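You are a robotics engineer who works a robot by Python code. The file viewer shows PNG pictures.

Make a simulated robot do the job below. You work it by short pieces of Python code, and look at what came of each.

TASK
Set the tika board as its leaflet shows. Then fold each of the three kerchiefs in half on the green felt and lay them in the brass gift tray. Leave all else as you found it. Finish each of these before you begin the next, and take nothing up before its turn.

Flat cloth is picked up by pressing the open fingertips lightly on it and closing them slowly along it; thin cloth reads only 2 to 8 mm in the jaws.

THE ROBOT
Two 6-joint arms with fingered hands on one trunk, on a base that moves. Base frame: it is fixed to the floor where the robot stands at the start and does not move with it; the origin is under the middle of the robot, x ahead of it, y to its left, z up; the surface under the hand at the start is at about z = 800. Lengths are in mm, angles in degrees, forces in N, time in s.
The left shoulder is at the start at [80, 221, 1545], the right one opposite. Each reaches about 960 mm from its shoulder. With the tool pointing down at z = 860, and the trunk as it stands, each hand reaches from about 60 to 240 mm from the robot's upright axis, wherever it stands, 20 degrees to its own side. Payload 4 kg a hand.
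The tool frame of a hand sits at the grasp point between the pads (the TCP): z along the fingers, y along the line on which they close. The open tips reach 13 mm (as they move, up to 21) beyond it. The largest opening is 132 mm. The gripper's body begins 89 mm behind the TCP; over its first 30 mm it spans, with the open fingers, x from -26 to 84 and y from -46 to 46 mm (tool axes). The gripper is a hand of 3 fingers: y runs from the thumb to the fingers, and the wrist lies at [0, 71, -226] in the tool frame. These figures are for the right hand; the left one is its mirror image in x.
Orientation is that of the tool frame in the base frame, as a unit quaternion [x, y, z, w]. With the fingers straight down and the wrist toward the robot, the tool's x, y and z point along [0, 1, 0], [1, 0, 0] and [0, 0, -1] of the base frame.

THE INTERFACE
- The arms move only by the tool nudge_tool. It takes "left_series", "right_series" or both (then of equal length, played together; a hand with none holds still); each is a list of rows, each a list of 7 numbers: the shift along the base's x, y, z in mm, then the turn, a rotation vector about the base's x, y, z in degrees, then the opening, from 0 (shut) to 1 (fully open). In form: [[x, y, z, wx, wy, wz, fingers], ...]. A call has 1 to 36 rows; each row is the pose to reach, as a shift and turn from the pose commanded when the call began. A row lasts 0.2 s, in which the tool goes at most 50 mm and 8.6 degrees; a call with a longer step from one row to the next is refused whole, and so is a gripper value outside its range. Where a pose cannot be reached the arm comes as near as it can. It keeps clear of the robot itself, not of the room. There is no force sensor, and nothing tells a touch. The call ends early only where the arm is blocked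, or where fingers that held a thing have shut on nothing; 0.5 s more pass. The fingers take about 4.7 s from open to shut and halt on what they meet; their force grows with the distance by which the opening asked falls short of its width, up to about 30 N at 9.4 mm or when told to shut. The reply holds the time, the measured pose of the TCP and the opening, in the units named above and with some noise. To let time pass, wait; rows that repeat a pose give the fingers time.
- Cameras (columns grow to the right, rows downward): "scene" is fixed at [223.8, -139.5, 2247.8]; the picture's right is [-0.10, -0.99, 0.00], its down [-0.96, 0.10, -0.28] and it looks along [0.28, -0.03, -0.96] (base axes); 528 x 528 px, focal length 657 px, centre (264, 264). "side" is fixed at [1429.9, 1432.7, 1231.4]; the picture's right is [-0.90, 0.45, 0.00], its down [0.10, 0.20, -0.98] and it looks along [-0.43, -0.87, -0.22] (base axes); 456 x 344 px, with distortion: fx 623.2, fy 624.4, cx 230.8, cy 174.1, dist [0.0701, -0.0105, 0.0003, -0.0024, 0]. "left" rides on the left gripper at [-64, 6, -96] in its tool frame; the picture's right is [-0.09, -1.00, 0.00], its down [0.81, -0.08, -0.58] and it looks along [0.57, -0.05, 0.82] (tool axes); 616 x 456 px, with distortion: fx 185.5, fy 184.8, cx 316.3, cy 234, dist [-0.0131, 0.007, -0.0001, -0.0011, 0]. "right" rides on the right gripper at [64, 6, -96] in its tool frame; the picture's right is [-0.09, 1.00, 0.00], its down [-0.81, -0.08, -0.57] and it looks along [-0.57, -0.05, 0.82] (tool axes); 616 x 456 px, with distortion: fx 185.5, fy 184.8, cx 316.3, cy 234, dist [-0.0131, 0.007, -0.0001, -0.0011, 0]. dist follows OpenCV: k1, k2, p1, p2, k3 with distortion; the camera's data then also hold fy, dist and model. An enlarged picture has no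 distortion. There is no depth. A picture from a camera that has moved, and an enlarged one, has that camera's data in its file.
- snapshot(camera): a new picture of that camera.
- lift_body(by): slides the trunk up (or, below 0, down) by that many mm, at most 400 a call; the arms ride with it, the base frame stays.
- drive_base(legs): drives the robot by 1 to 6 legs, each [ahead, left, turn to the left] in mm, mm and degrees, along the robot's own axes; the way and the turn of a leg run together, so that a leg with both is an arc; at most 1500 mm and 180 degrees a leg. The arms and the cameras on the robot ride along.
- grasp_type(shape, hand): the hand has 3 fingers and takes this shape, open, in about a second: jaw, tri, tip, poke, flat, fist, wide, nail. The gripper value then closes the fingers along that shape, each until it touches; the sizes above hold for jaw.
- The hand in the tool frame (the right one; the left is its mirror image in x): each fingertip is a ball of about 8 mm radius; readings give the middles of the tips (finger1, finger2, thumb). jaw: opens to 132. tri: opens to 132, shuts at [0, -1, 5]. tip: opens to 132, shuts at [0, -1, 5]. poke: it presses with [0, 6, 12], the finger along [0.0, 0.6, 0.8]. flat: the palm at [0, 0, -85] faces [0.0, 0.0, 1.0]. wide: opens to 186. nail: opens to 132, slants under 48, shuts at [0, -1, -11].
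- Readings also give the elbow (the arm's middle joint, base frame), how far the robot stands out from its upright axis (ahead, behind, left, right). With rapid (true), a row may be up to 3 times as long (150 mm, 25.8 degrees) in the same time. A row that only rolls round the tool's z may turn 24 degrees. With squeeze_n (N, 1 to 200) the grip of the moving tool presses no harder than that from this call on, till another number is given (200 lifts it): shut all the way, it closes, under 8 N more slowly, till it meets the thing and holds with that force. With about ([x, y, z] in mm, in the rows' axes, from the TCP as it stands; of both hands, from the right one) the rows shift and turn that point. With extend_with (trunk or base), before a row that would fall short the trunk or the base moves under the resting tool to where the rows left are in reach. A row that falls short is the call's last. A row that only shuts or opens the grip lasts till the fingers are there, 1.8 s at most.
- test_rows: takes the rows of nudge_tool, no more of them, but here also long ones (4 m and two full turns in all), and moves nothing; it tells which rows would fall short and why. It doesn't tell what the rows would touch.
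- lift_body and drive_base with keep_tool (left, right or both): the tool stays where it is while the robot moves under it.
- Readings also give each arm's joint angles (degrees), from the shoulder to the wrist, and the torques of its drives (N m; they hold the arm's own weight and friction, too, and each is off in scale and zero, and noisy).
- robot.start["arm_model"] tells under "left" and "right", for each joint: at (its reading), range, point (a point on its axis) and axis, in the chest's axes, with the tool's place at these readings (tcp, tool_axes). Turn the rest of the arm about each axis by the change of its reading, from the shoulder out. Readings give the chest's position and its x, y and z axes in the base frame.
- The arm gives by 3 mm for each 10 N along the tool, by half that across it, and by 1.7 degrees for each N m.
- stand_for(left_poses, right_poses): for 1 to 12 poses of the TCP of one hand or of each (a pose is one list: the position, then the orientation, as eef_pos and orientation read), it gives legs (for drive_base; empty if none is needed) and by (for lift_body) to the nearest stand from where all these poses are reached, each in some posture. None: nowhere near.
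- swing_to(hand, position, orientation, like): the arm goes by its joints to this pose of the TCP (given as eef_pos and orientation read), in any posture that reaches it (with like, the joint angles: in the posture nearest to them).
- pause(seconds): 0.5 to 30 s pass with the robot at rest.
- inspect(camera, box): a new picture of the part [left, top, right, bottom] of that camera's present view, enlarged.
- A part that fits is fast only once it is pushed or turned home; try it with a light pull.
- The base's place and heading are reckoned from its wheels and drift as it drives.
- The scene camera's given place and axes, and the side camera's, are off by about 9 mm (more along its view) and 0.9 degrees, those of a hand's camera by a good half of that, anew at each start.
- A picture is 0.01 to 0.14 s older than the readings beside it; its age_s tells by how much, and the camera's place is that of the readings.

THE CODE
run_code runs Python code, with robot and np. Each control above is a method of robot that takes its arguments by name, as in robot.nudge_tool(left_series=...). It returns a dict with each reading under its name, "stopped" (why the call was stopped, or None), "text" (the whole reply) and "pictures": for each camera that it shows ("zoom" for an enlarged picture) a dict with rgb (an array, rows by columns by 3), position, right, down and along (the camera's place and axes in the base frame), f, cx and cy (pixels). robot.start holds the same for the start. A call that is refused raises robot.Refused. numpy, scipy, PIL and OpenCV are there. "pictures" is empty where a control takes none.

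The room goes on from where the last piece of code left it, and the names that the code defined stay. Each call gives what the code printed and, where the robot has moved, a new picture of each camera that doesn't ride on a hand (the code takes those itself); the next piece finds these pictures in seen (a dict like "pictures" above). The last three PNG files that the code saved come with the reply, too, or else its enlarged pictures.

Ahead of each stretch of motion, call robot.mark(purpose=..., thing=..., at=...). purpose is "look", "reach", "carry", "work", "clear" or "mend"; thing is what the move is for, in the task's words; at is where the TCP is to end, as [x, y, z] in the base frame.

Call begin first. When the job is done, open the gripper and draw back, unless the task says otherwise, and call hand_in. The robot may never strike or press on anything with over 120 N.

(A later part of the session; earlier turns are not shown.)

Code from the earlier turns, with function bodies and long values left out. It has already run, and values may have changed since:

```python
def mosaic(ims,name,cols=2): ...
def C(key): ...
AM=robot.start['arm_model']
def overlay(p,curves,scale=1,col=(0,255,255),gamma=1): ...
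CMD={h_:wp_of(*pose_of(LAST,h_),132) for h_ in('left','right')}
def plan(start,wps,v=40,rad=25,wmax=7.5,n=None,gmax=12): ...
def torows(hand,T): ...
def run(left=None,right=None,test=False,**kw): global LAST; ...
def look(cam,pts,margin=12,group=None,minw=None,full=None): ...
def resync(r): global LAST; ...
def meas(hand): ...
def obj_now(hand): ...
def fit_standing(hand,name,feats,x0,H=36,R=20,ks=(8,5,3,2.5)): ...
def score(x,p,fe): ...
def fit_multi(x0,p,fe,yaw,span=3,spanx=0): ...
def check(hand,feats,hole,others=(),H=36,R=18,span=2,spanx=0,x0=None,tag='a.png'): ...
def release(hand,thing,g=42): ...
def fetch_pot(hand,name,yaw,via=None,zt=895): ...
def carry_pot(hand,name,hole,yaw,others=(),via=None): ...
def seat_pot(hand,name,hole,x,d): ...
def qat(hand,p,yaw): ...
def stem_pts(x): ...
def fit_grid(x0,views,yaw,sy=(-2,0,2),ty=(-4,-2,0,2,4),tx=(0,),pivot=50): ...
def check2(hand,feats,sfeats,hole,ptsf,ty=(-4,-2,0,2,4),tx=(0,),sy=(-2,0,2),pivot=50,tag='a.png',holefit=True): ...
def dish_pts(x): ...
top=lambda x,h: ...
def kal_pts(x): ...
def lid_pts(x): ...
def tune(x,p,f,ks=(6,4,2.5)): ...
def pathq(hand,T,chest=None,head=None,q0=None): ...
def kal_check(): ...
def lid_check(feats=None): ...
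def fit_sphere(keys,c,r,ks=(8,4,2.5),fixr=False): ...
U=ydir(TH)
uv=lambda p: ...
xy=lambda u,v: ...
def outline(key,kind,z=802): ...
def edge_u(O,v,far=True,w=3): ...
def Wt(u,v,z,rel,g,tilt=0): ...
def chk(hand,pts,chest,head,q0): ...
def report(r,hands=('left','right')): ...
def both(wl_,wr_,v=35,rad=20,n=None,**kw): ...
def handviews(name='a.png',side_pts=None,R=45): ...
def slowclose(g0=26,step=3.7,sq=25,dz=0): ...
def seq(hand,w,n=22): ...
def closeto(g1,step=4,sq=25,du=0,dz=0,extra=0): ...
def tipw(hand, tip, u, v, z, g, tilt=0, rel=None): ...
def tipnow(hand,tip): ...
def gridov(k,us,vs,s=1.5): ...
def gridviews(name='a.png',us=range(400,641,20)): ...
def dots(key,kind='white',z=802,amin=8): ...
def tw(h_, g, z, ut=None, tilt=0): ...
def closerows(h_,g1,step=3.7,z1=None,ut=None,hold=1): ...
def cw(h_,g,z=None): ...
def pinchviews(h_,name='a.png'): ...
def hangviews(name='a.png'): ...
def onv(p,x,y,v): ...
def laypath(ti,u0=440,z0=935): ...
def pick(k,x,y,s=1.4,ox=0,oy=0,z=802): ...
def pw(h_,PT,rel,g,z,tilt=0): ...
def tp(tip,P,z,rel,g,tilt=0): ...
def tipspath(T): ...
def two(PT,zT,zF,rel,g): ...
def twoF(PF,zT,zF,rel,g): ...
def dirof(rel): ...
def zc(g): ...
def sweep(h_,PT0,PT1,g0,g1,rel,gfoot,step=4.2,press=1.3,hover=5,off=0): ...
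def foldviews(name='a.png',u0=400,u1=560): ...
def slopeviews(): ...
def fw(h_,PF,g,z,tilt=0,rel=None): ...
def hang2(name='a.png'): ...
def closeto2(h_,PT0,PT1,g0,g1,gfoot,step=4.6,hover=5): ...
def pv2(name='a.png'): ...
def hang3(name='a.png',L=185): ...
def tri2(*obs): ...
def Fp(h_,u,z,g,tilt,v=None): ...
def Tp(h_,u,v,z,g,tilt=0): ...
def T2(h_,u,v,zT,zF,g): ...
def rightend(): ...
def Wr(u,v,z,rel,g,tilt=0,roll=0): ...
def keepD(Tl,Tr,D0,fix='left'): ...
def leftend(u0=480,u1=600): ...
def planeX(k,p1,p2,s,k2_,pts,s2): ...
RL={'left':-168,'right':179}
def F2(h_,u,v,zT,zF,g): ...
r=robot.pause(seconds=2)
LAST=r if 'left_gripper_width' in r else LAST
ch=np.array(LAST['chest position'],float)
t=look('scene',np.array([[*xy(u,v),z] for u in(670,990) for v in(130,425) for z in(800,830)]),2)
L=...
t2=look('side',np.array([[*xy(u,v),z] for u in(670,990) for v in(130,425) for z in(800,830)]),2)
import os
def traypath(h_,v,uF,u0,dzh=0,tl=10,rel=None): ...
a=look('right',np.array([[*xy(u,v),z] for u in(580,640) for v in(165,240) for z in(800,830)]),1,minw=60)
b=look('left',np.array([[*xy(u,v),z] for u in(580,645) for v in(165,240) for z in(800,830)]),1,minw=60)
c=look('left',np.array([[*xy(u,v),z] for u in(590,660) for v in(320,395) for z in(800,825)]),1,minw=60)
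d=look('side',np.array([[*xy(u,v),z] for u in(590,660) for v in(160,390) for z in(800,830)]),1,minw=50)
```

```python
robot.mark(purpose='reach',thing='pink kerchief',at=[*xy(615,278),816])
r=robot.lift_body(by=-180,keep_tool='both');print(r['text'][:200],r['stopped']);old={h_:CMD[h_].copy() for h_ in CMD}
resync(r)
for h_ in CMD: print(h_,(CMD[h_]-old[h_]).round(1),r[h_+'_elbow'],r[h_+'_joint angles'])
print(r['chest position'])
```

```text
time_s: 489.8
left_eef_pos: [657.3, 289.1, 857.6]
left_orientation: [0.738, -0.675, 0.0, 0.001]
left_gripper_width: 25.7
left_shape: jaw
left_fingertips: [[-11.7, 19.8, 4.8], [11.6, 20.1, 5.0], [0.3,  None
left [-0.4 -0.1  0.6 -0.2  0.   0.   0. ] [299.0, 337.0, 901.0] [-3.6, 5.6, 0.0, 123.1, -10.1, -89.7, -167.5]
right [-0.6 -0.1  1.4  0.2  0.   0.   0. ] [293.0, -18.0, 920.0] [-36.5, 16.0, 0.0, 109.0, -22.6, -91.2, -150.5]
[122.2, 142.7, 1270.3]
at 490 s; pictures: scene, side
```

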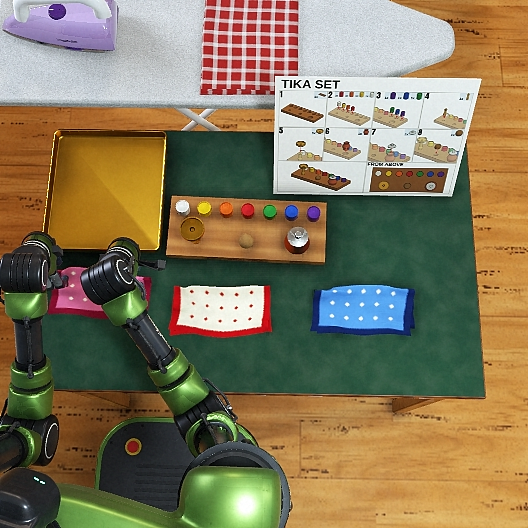

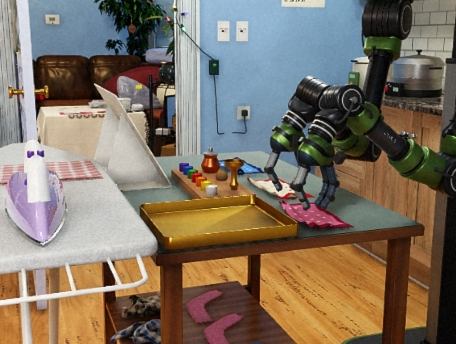

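```python
RL={'left':-165,'right':179}
Tl,Tr=both([F2('left',613,350,835,833,26),F2('left',613,350,810.6,811.2,26)],[F2('right',596,198,835,835,22),F2('right',596,198,812,812,22)],v=9,rad=8)
f=np.arange(1,4)/3
Tl=np.vstack([Tl,[F2('left',613+x,350,810.4,811,26-13*x) for x in f]]);Tr=np.vstack([Tr,[F2('right',596+3*x,198,812-.5*x,812-.5*x,22-9*x) for x in f]])
print(pathq('left',Tl),pathq('right',Tr),tipspath(Tl)[-4:].round(0))
r=run(left=Tl,right=Tr,squeeze_n=25);pv2()
```

```text
{'err': np.float64(0.0), 'margin': array([101.,  72.,  25., 150.,  26.,   5.])} {'err': np.float64(0.0), 'margin': array([ 71.,  81.,  39., 142.,  25.,  21.])} [[613. 350. 811. 655. 361. 811.]
 [613. 350. 811. 651. 360. 810.]
 [614. 350. 811. 647. 359. 810.]
 [614. 350. 811. 643. 358. 810.]]
t 492.8 stopped None
left uv [628.1 354.1] z 814.9 g 11.7 err [-0.12  0.3  -0.37  0.14 -0.15  0.37] q [  -5.    6.    0.  115.  -12.  -86. -162.] tips [ 11.8   5.   13.3   5.  -13.2   3. ]
right uv [613.6 197.9] z 815.0 g 12.6 err [-0.02  0.2  -1.06  0.16 -0.19  0.16] q [ -36.   15.    0.  103.  -22.  -86. -148.] tips [ 8.6  3.9  8.6  3.5 -7.8  1.2]
at 493 s; pictures: scene, side, a.png
```

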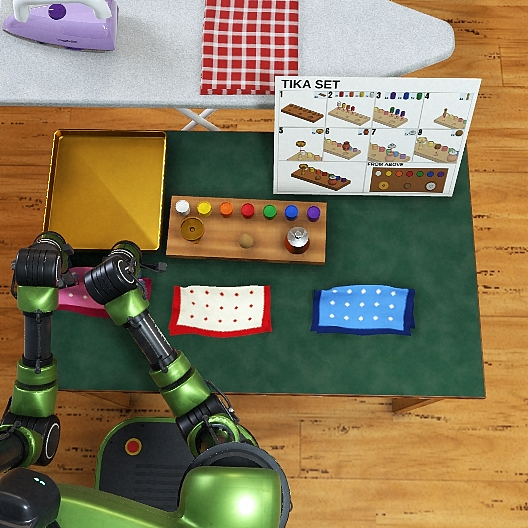

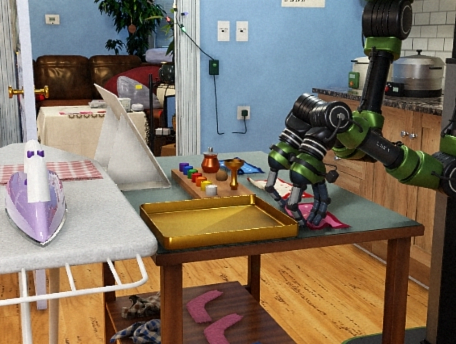

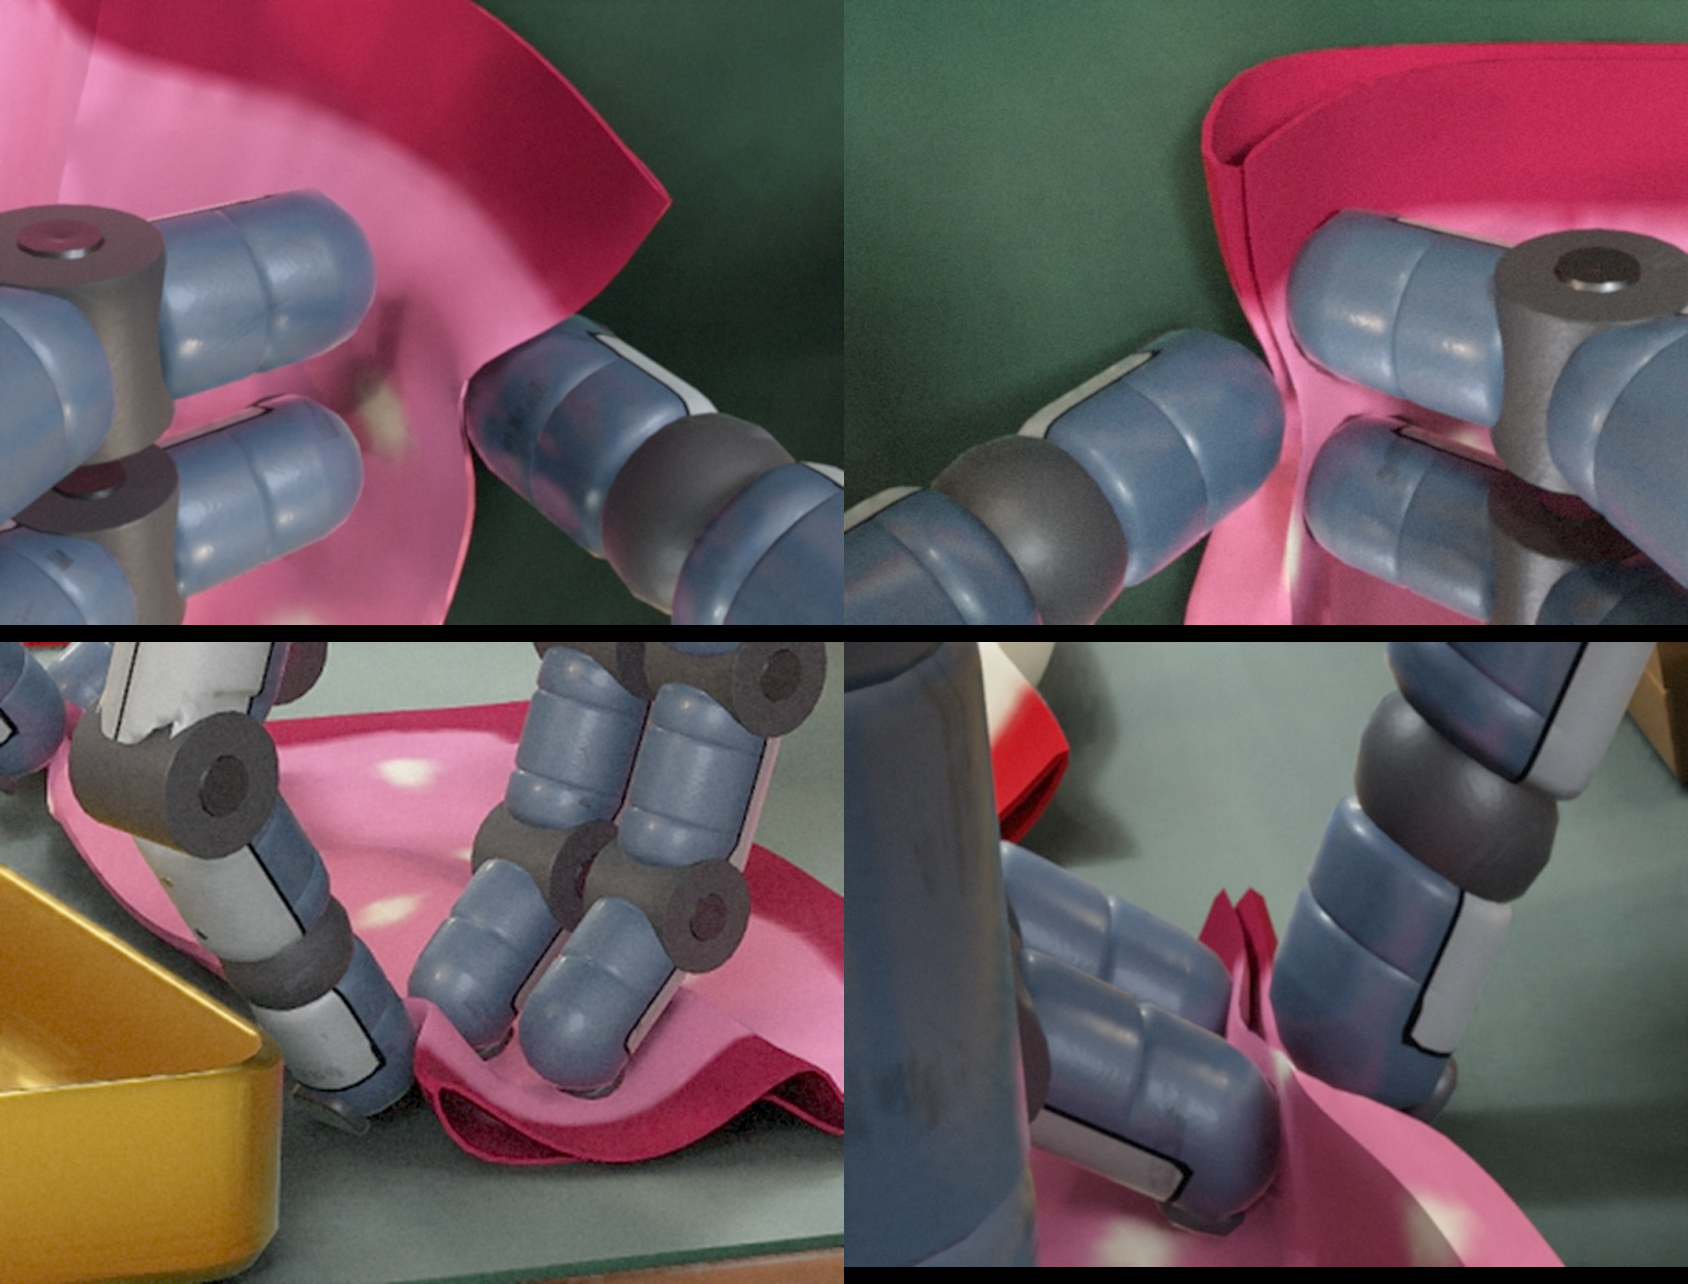

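```python
T={}
for h_ in CMD:
    rows=[]
    for i,g in enumerate([9,5,2,0,0]):
        w=CMD[h_].copy();w[6]=g;w[4:6]*=max(0,1-(i+1)/3);w[2]+=0 if h_=='left' else .5;rows.append(w)
    T[h_]=np.array(rows)
r=run(left=T['left'],right=T['right'],squeeze_n=10)
robot.mark(purpose='carry',thing='pink kerchief',at=[*xy(905,283),824])
Tl,Tr=both([Wt(624,355,850,RL['left'],0)],[Wt(612,198,850,RL['right'],0)],v=10)
r=run(left=Tl,right=Tr,squeeze_n=10);pv2()
```

```text
t 494.5 stopped None
left uv [628.  353.9] z 815.4 g 7.3 err [-0.22  0.1   0.13  0.14 -0.28  0.55] q [  -5.    4.    0.  117.  -13.  -84. -162.] tips [ 8.9  4.6  9.7  4.6 -7.   1.6]
right uv [613.6 197.9] z 815.8 g 5.3 err [-0.02  0.2  -0.76  0.16  0.27  0.39] q [ -37.   14.    0.  104.  -23.  -85. -148.] tips [ 6.8  3.6  7.3  2.8 -7.1  2.4]
t 496.3 stopped None
left uv [623.7 354.6] z 849.1 g 7.1 err [-0.36 -0.37 -0.9   0.14 -0.28  0.55] q [  -5.    6.    0.  121.  -13.  -89. -163.] tips [ 7.8  3.4  9.7  4.6 -7.   1.6]
right uv [612.2 197.9] z 849.2 g 5.3 err [ 0.18 -0.15 -0.8   0.16  0.27  0.39] q [ -37.   16.    0.  107.  -23.  -90. -150.] tips [ 6.8  3.6  7.3  2.8 -7.1  2.4]
at 496 s; pictures: scene, side, a.png
```

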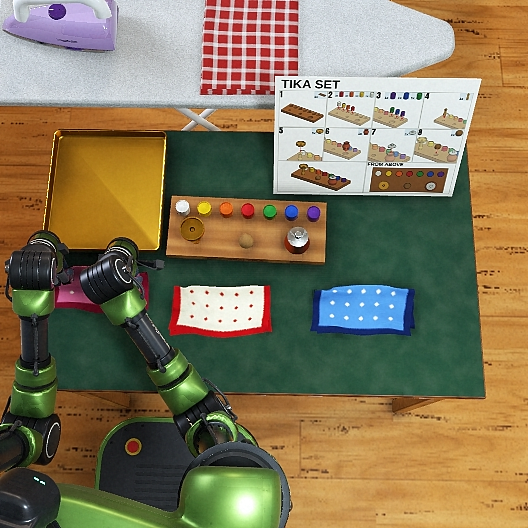

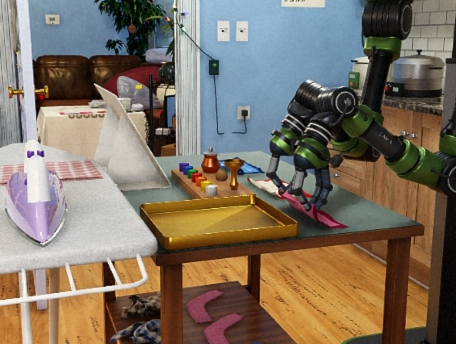

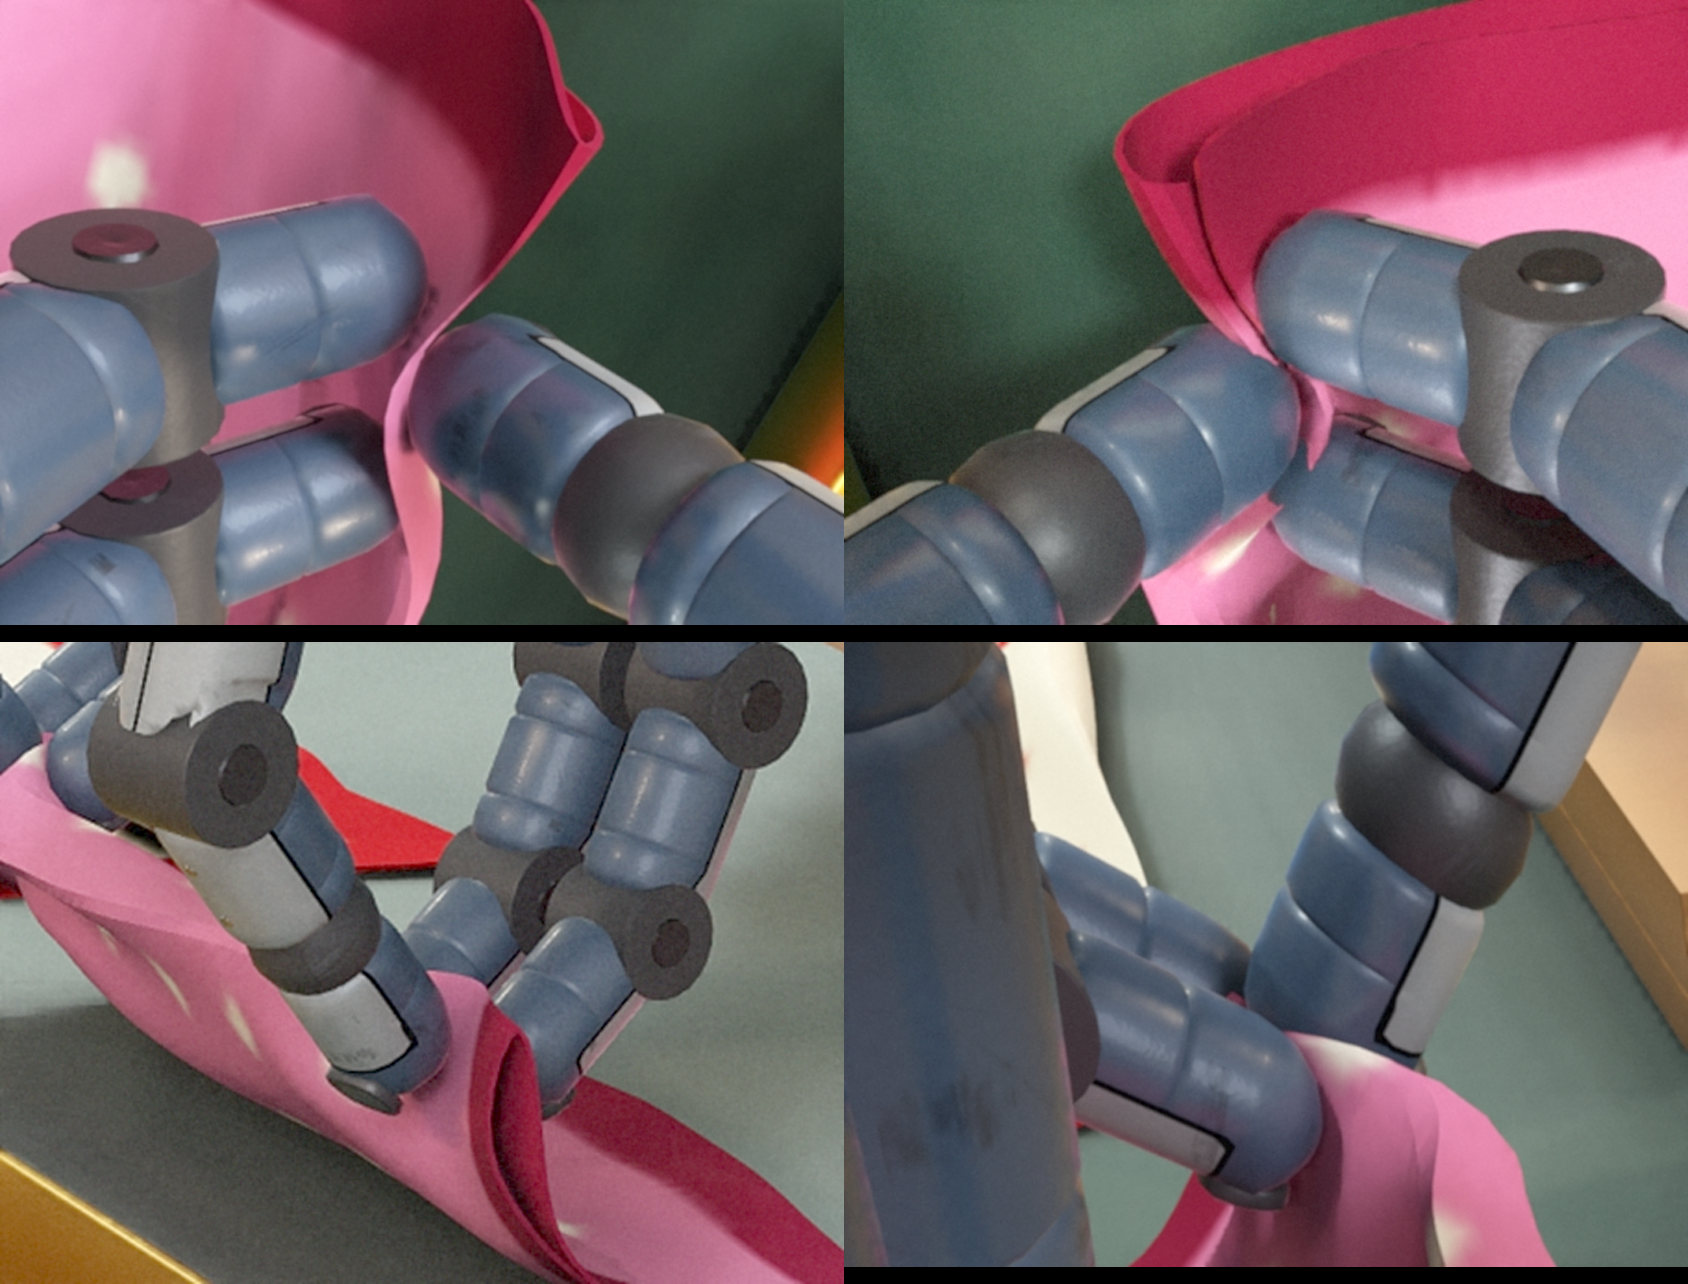

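```python
Tl,Tr=both([Wt(626,358,962,RL['left'],0),Wt(735,360,958,RL['left'],0),Wt(768,360,936,RL['left'],0)],
           [Wt(622,198,956,RL['right'],0),Wt(733,200,952,RL['right'],0),Wt(766,200,930,RL['right'],0)],v=22,rad=45)
print(len(Tl),pathq('left',Tl),pathq('right',Tr))
r=run(left=Tl,right=Tr,squeeze_n=10);ks=hang3(L=135)
```

```text
15 {'err': np.float64(0.0), 'margin': array([101.,  73.,  21., 151.,  10.,   4.])} {'err': np.float64(0.0), 'margin': array([ 71.,  82.,  37., 141.,  14.,  15.])}
t 499.8 stopped None
left uv [768.4 359.9] z 935.6 g 7.1 err [ 0.34 -0.14 -0.4   0.14 -0.2   0.47] q [  -3.   32.    0.   99.  -12.  -92. -166.] tips [ 7.8  3.4  8.9  2.6 -7.   1.6]
right uv [766.3 200.4] z 929.5 g 3.6 err [ 0.3   0.34 -0.5   0.16  0.01  0.16] q [ -28.   40.    0.   83.  -18.  -86. -156.] tips [ 6.8  3.6  6.4  3.9 -7.1  2.4]
at 500 s; pictures: scene, side, a.png
```

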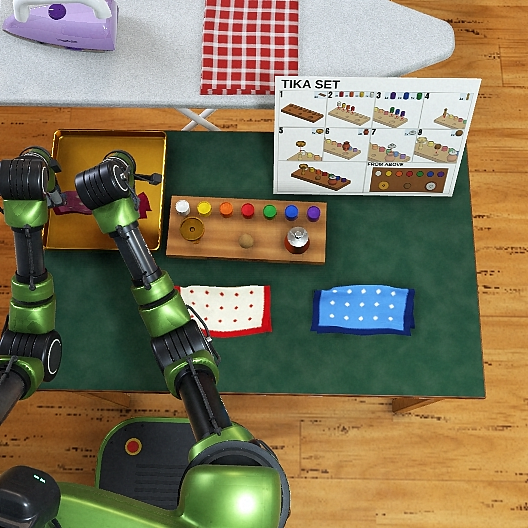

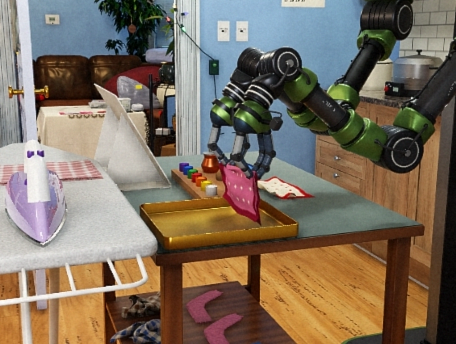

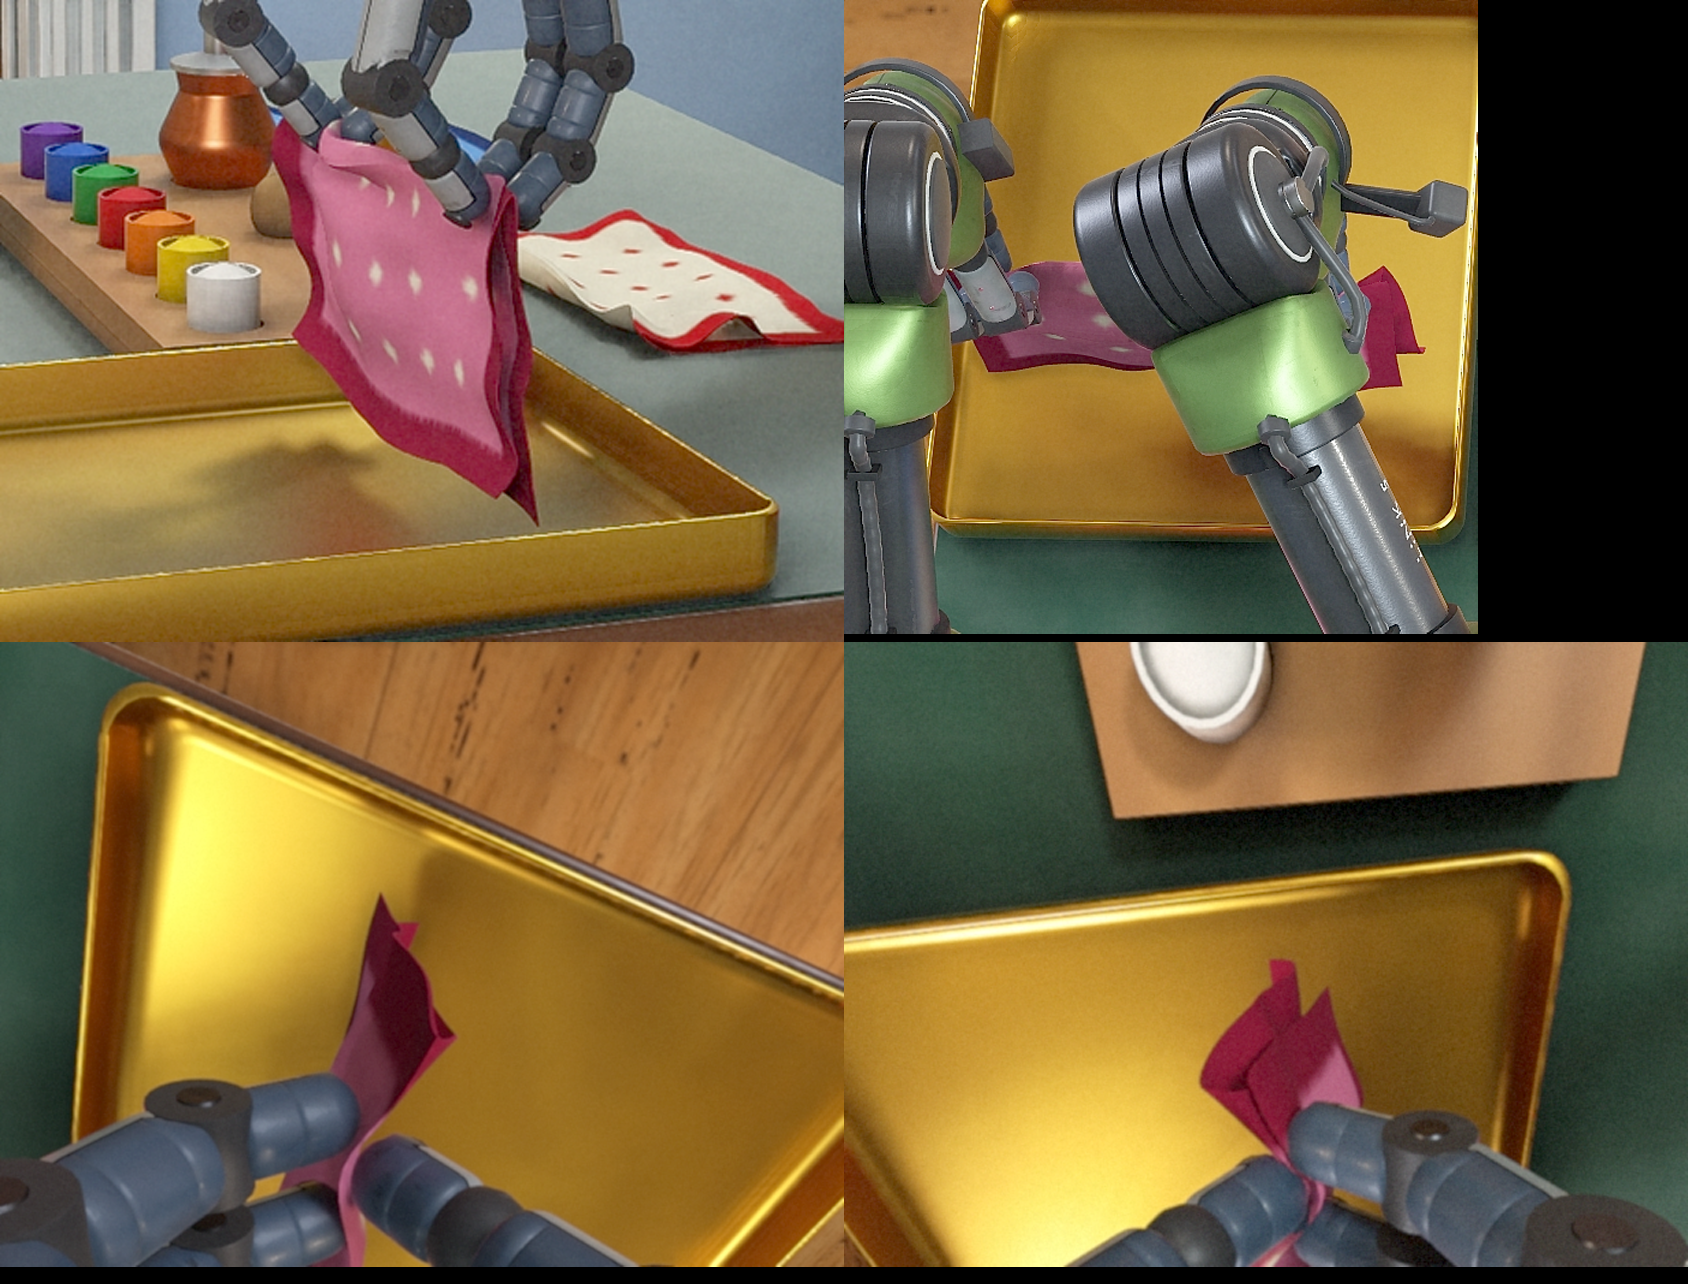

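```python
print(tri2((ks[0],538,525,1.85),(ks[2],381,894-642,1.37)),tri2((ks[0],500,497,1.85),(ks[2],417,924-642,1.37)),tri2((ks[0],293,335,1.85),(ks[3],1271-844,962-642,1.37)))
Tl,Tr=both([Wt(785,361,917,RL['left'],0),Wt(832,361,899,RL['left'],0,3),Wt(909,361,825,RL['left'],0,8)],
           [Wt(783,201,905,RL['right'],0),Wt(828,201,887,RL['right'],0,3),Wt(901,201,825,RL['right'],0,8)],v=12,rad=25)
print(len(Tl),pathq('left',Tl),pathq('right',Tr))
e=Tr[-1].copy();e[:2]+=U*18;e[6]=24
t=robot.test_rows(left_series=torows('left',Tl),right_series=torows('right',Tr));print(t['text'][:300],pathq('right',np.vstack([Tr,e])))
```

```text
(array([760.9, 395. , 827.5]), [1.0, 1.0]) (array([773.5, 392.2, 837.6]), [1.2, 1.2]) (array([772.9, 171.5, 839.8]), [1.2, 1.2])
19 {'err': np.float64(0.0), 'margin': array([104.,  81.,  50., 149.,  24.,   6.])} {'err': np.float64(0.0), 'margin': array([ 79.,  67.,  26., 138.,  30.,  16.])}
every row is in reach
left fingertips at the last pose, as now bent (base frame): [[936.0, 263.0, 819.0], [938.0, 239.0, 820.0], [952.0, 253.0, 823.0]]
right fingertips at the last pose, as now bent (base frame): [[910.0, 84.0, 819.0], [915.0, 107.0, 820.0], [925.0, 94.0, 823.0]] {'err': np.float64(13.4), 'margin': array([ 79.,  53.,   0., 131.,  30.,  16.])}
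at 500 s; pictures: scene, side
```

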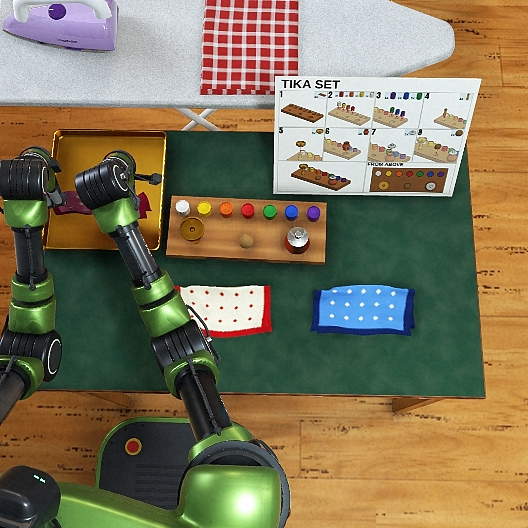

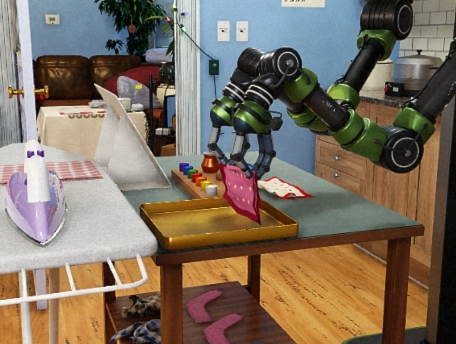

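```python
r=run(left=Tl,right=Tr,squeeze_n=10)
def trayviews(name='a.png'):
    P=np.array([[*xy(u,v),z] for u in(675,980) for v in(145,420) for z in(800,840)])
    ks=[look('side',P,2),look('scene',P,2)]
    ml,mr=uv(meas('left')[:3]),uv(meas('right')[:3])
    ks+=[look('left',np.array([[*xy(ml[0]+du,v),804] for du in(-130,50) for v in(330,415)]),3),look('right',np.array([[*xy(mr[0]+du,v),804] for du in(-130,50) for v in(150,230)]),3)]
    mosaic([overlay(C(ks[0]),[],1.85,gamma=.8),overlay(C(ks[1]),[],1.2,gamma=.9),overlay(C(ks[2]),[],1.37,gamma=.9),overlay(C(ks[3]),[],1.37,gamma=.9)],name);return ks
ks=trayviews()
```

```text
t 505.0 stopped None
left uv [909.4 361.3] z 823.6 g 7.1 err [ 0.39  0.22 -1.4  -0.09 -0.46  0.2 ] q [  -2.   42.    0.   58.  -14.  -54. -158.] tips [ 7.8  3.4  9.7  4.  -7.   1.6]
right uv [901.1 201.4] z 824.5 g 3.6 err [ 0.1   0.39 -0.5   0.06  0.08  0.04] q [ -24.   56.    0.   32.  -25.  -46. -145.] tips [ 6.8  3.6  6.4  3.9 -7.1  2.4]
at 505 s; pictures: scene, side, a.png
```

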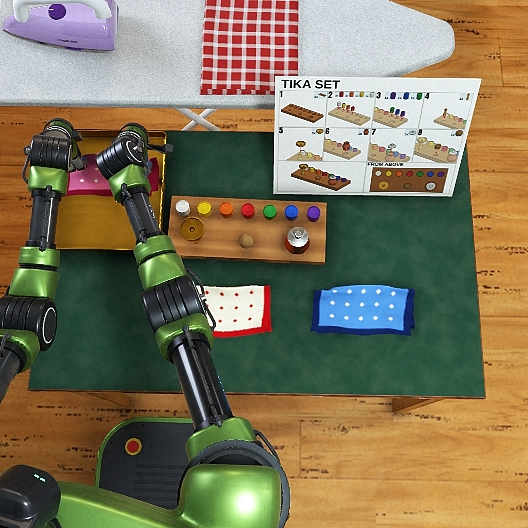

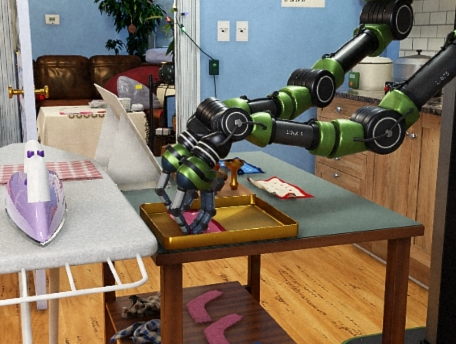

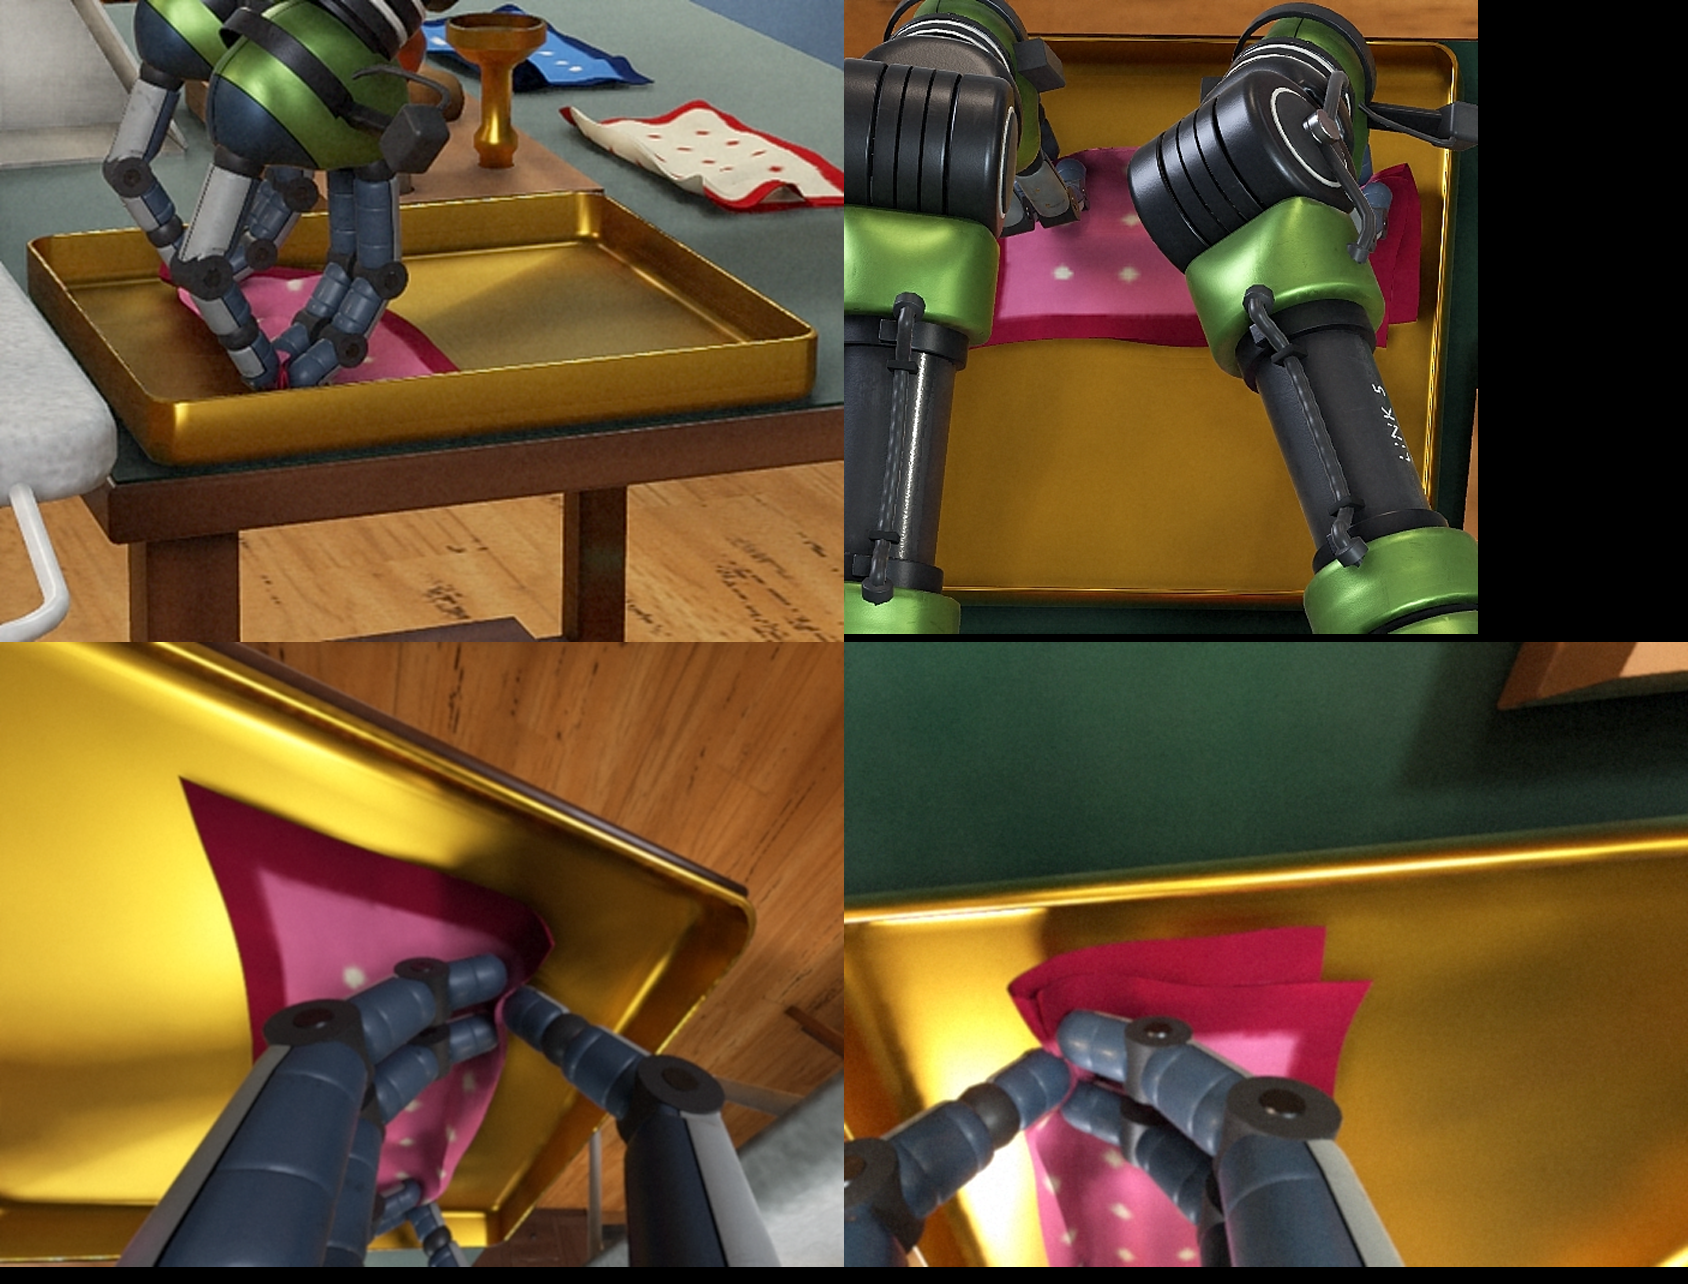

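```python
def release(h_,u,v,z,tl0,tl1,K=1.,dzs=(0,0,0,2,10,24,42)):
    return np.array([Wt(u+du*K,v,z+dz,RL[h_],g,tl0+(tl1-tl0)*min(1,du/17)) for (g,du),dz in zip([(6,3),(12,7),(18,11),(23,15),(24,17),(24,15),(24,8)],dzs)])
Tl=release('left',909,361,825,8,15,1);Tr=release('right',901,201,825,8,16,1)
print(pathq('left',Tl),pathq('right',Tr))
robot.mark(purpose='clear',thing='pink kerchief',at=[*xy(912,281),867])
# continue over to the cream kerchief
RLc={'left':-168,'right':165}
Pl=plan(Tl[-1],[Wt(840,355,935,-165,24,6),Wt(610,300,965,-166,24),Wt(575,90,940,RLc['left'],24),Wt(585,88,865,RLc['left'],24)],v=38,rad=60,n=24)
Pr=plan(Tr[-1],[Wt(835,192,935,177,24,6),Wt(610,130,965,172,24),Wt(575,-83,940,RLc['right'],24),Wt(585,-85,865,RLc['right'],24)],v=38,rad=60,n=24)
print(pathq('left',np.vstack([Tl,Pl])),pathq('right',np.vstack([Tr,Pr])))
print(np.array([[*uv(w),w[2]] for w in Pr]).round(0).T)
print(np.linalg.norm(Pl[:,:3]-Pr[:,:3],axis=1).min(),np.linalg.norm(np.diff(Pr[:,:3],axis=0),axis=1).max())
```

```text
{'err': np.float64(0.0), 'margin': array([104.,  81.,  54., 147.,  59.,  14.])} {'err': np.float64(0.0), 'margin': array([ 83.,  68.,  28., 132.,  66.,  25.])}
{'err': np.float64(0.0), 'margin': array([ 65.,  81.,  20., 131.,   6.,   8.])} {'err': np.float64(0.0), 'margin': array([ 78.,  68.,  13., 132.,   7.,   2.])}
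[[905. 895. 878. 856. 831. 805. 778. 751. 724. 697. 670. 643. 621. 607. 600. 595. 590. 586. 582. 579. 579. 583. 584. 585.]
 [201. 199. 197. 194. 189. 183. 176. 169. 161. 154. 146. 136. 118.  94.  67.  39.  11. -17. -45. -70. -84. -85. -85. -85.]
 [870. 880. 896. 914. 928. 937. 943. 946. 950. 953. 957. 960. 961. 960. 958. 954. 951. 948. 943. 931. 907. 884. 870. 865.]]
160.34313232167247 28.446829305915823
at 505 s; pictures: none, as the robot has not moved
```

```python
r=run(left=Tl,right=Tr,squeeze_n=10)
robot.mark(purpose='reach',thing='cream kerchief',at=[*xy(585,2),816])
r=run(left=Pl,right=Pr,squeeze_n=10);RL=dict(RLc);VB={'left':100,'right':-95}
kl,kr,k,k2=gridviews('a.png',range(480,641,20))
P=np.array([[*xy(u,v),z] for u in(675,980) for v in(145,420) for z in(800,840)])
t1,t2=look('scene',P,2),look('side',P,2);mosaic([overlay(C(t1),[],1.4),overlay(C(t2),[],2)],'b.png')
```

```text
t 507.0 stopped None
left uv [917.6 361.5] z 865.9 g 24.0 err [ 0.64  0.45 -1.1   0.17 -0.16  0.37] q [  -2.   42.    0.   64.  -14.  -57. -158.] tips [ 20.5   5.2  20.    5.3 -20.6   3.8]
right uv [908.  200.9] z 866.4 g 24.8 err [-1.04  0.03 -0.6   0.04  0.11  0.06] q [ -24.   53.    0.   44.  -25.  -50. -147.] tips [ 19.6   4.7  19.7   4.7 -20.9   4.5]
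t 513.2 stopped None
left uv [585.1  88.2] z 864.9 g 24.0 err [ 0.13  0.15 -0.1   0.29 -0.19  0.48] q [ -42.   17.    0.  108.  -32.  -98. -138.] tips [ 20.5   5.2  20.    5.3 -20.6   3.8]
right uv [584.7 -85. ] z 864.8 g 24.8 err [-0.29  0.07 -0.2  -0.06  0.22  0.29] q [  -0.    2.    0.  129.   -9.  -92. -169.] tips [ 19.6   4.7  19.7   4.7 -20.9   4.5]
at 513 s; pictures: scene, side, a.png, b.png
```

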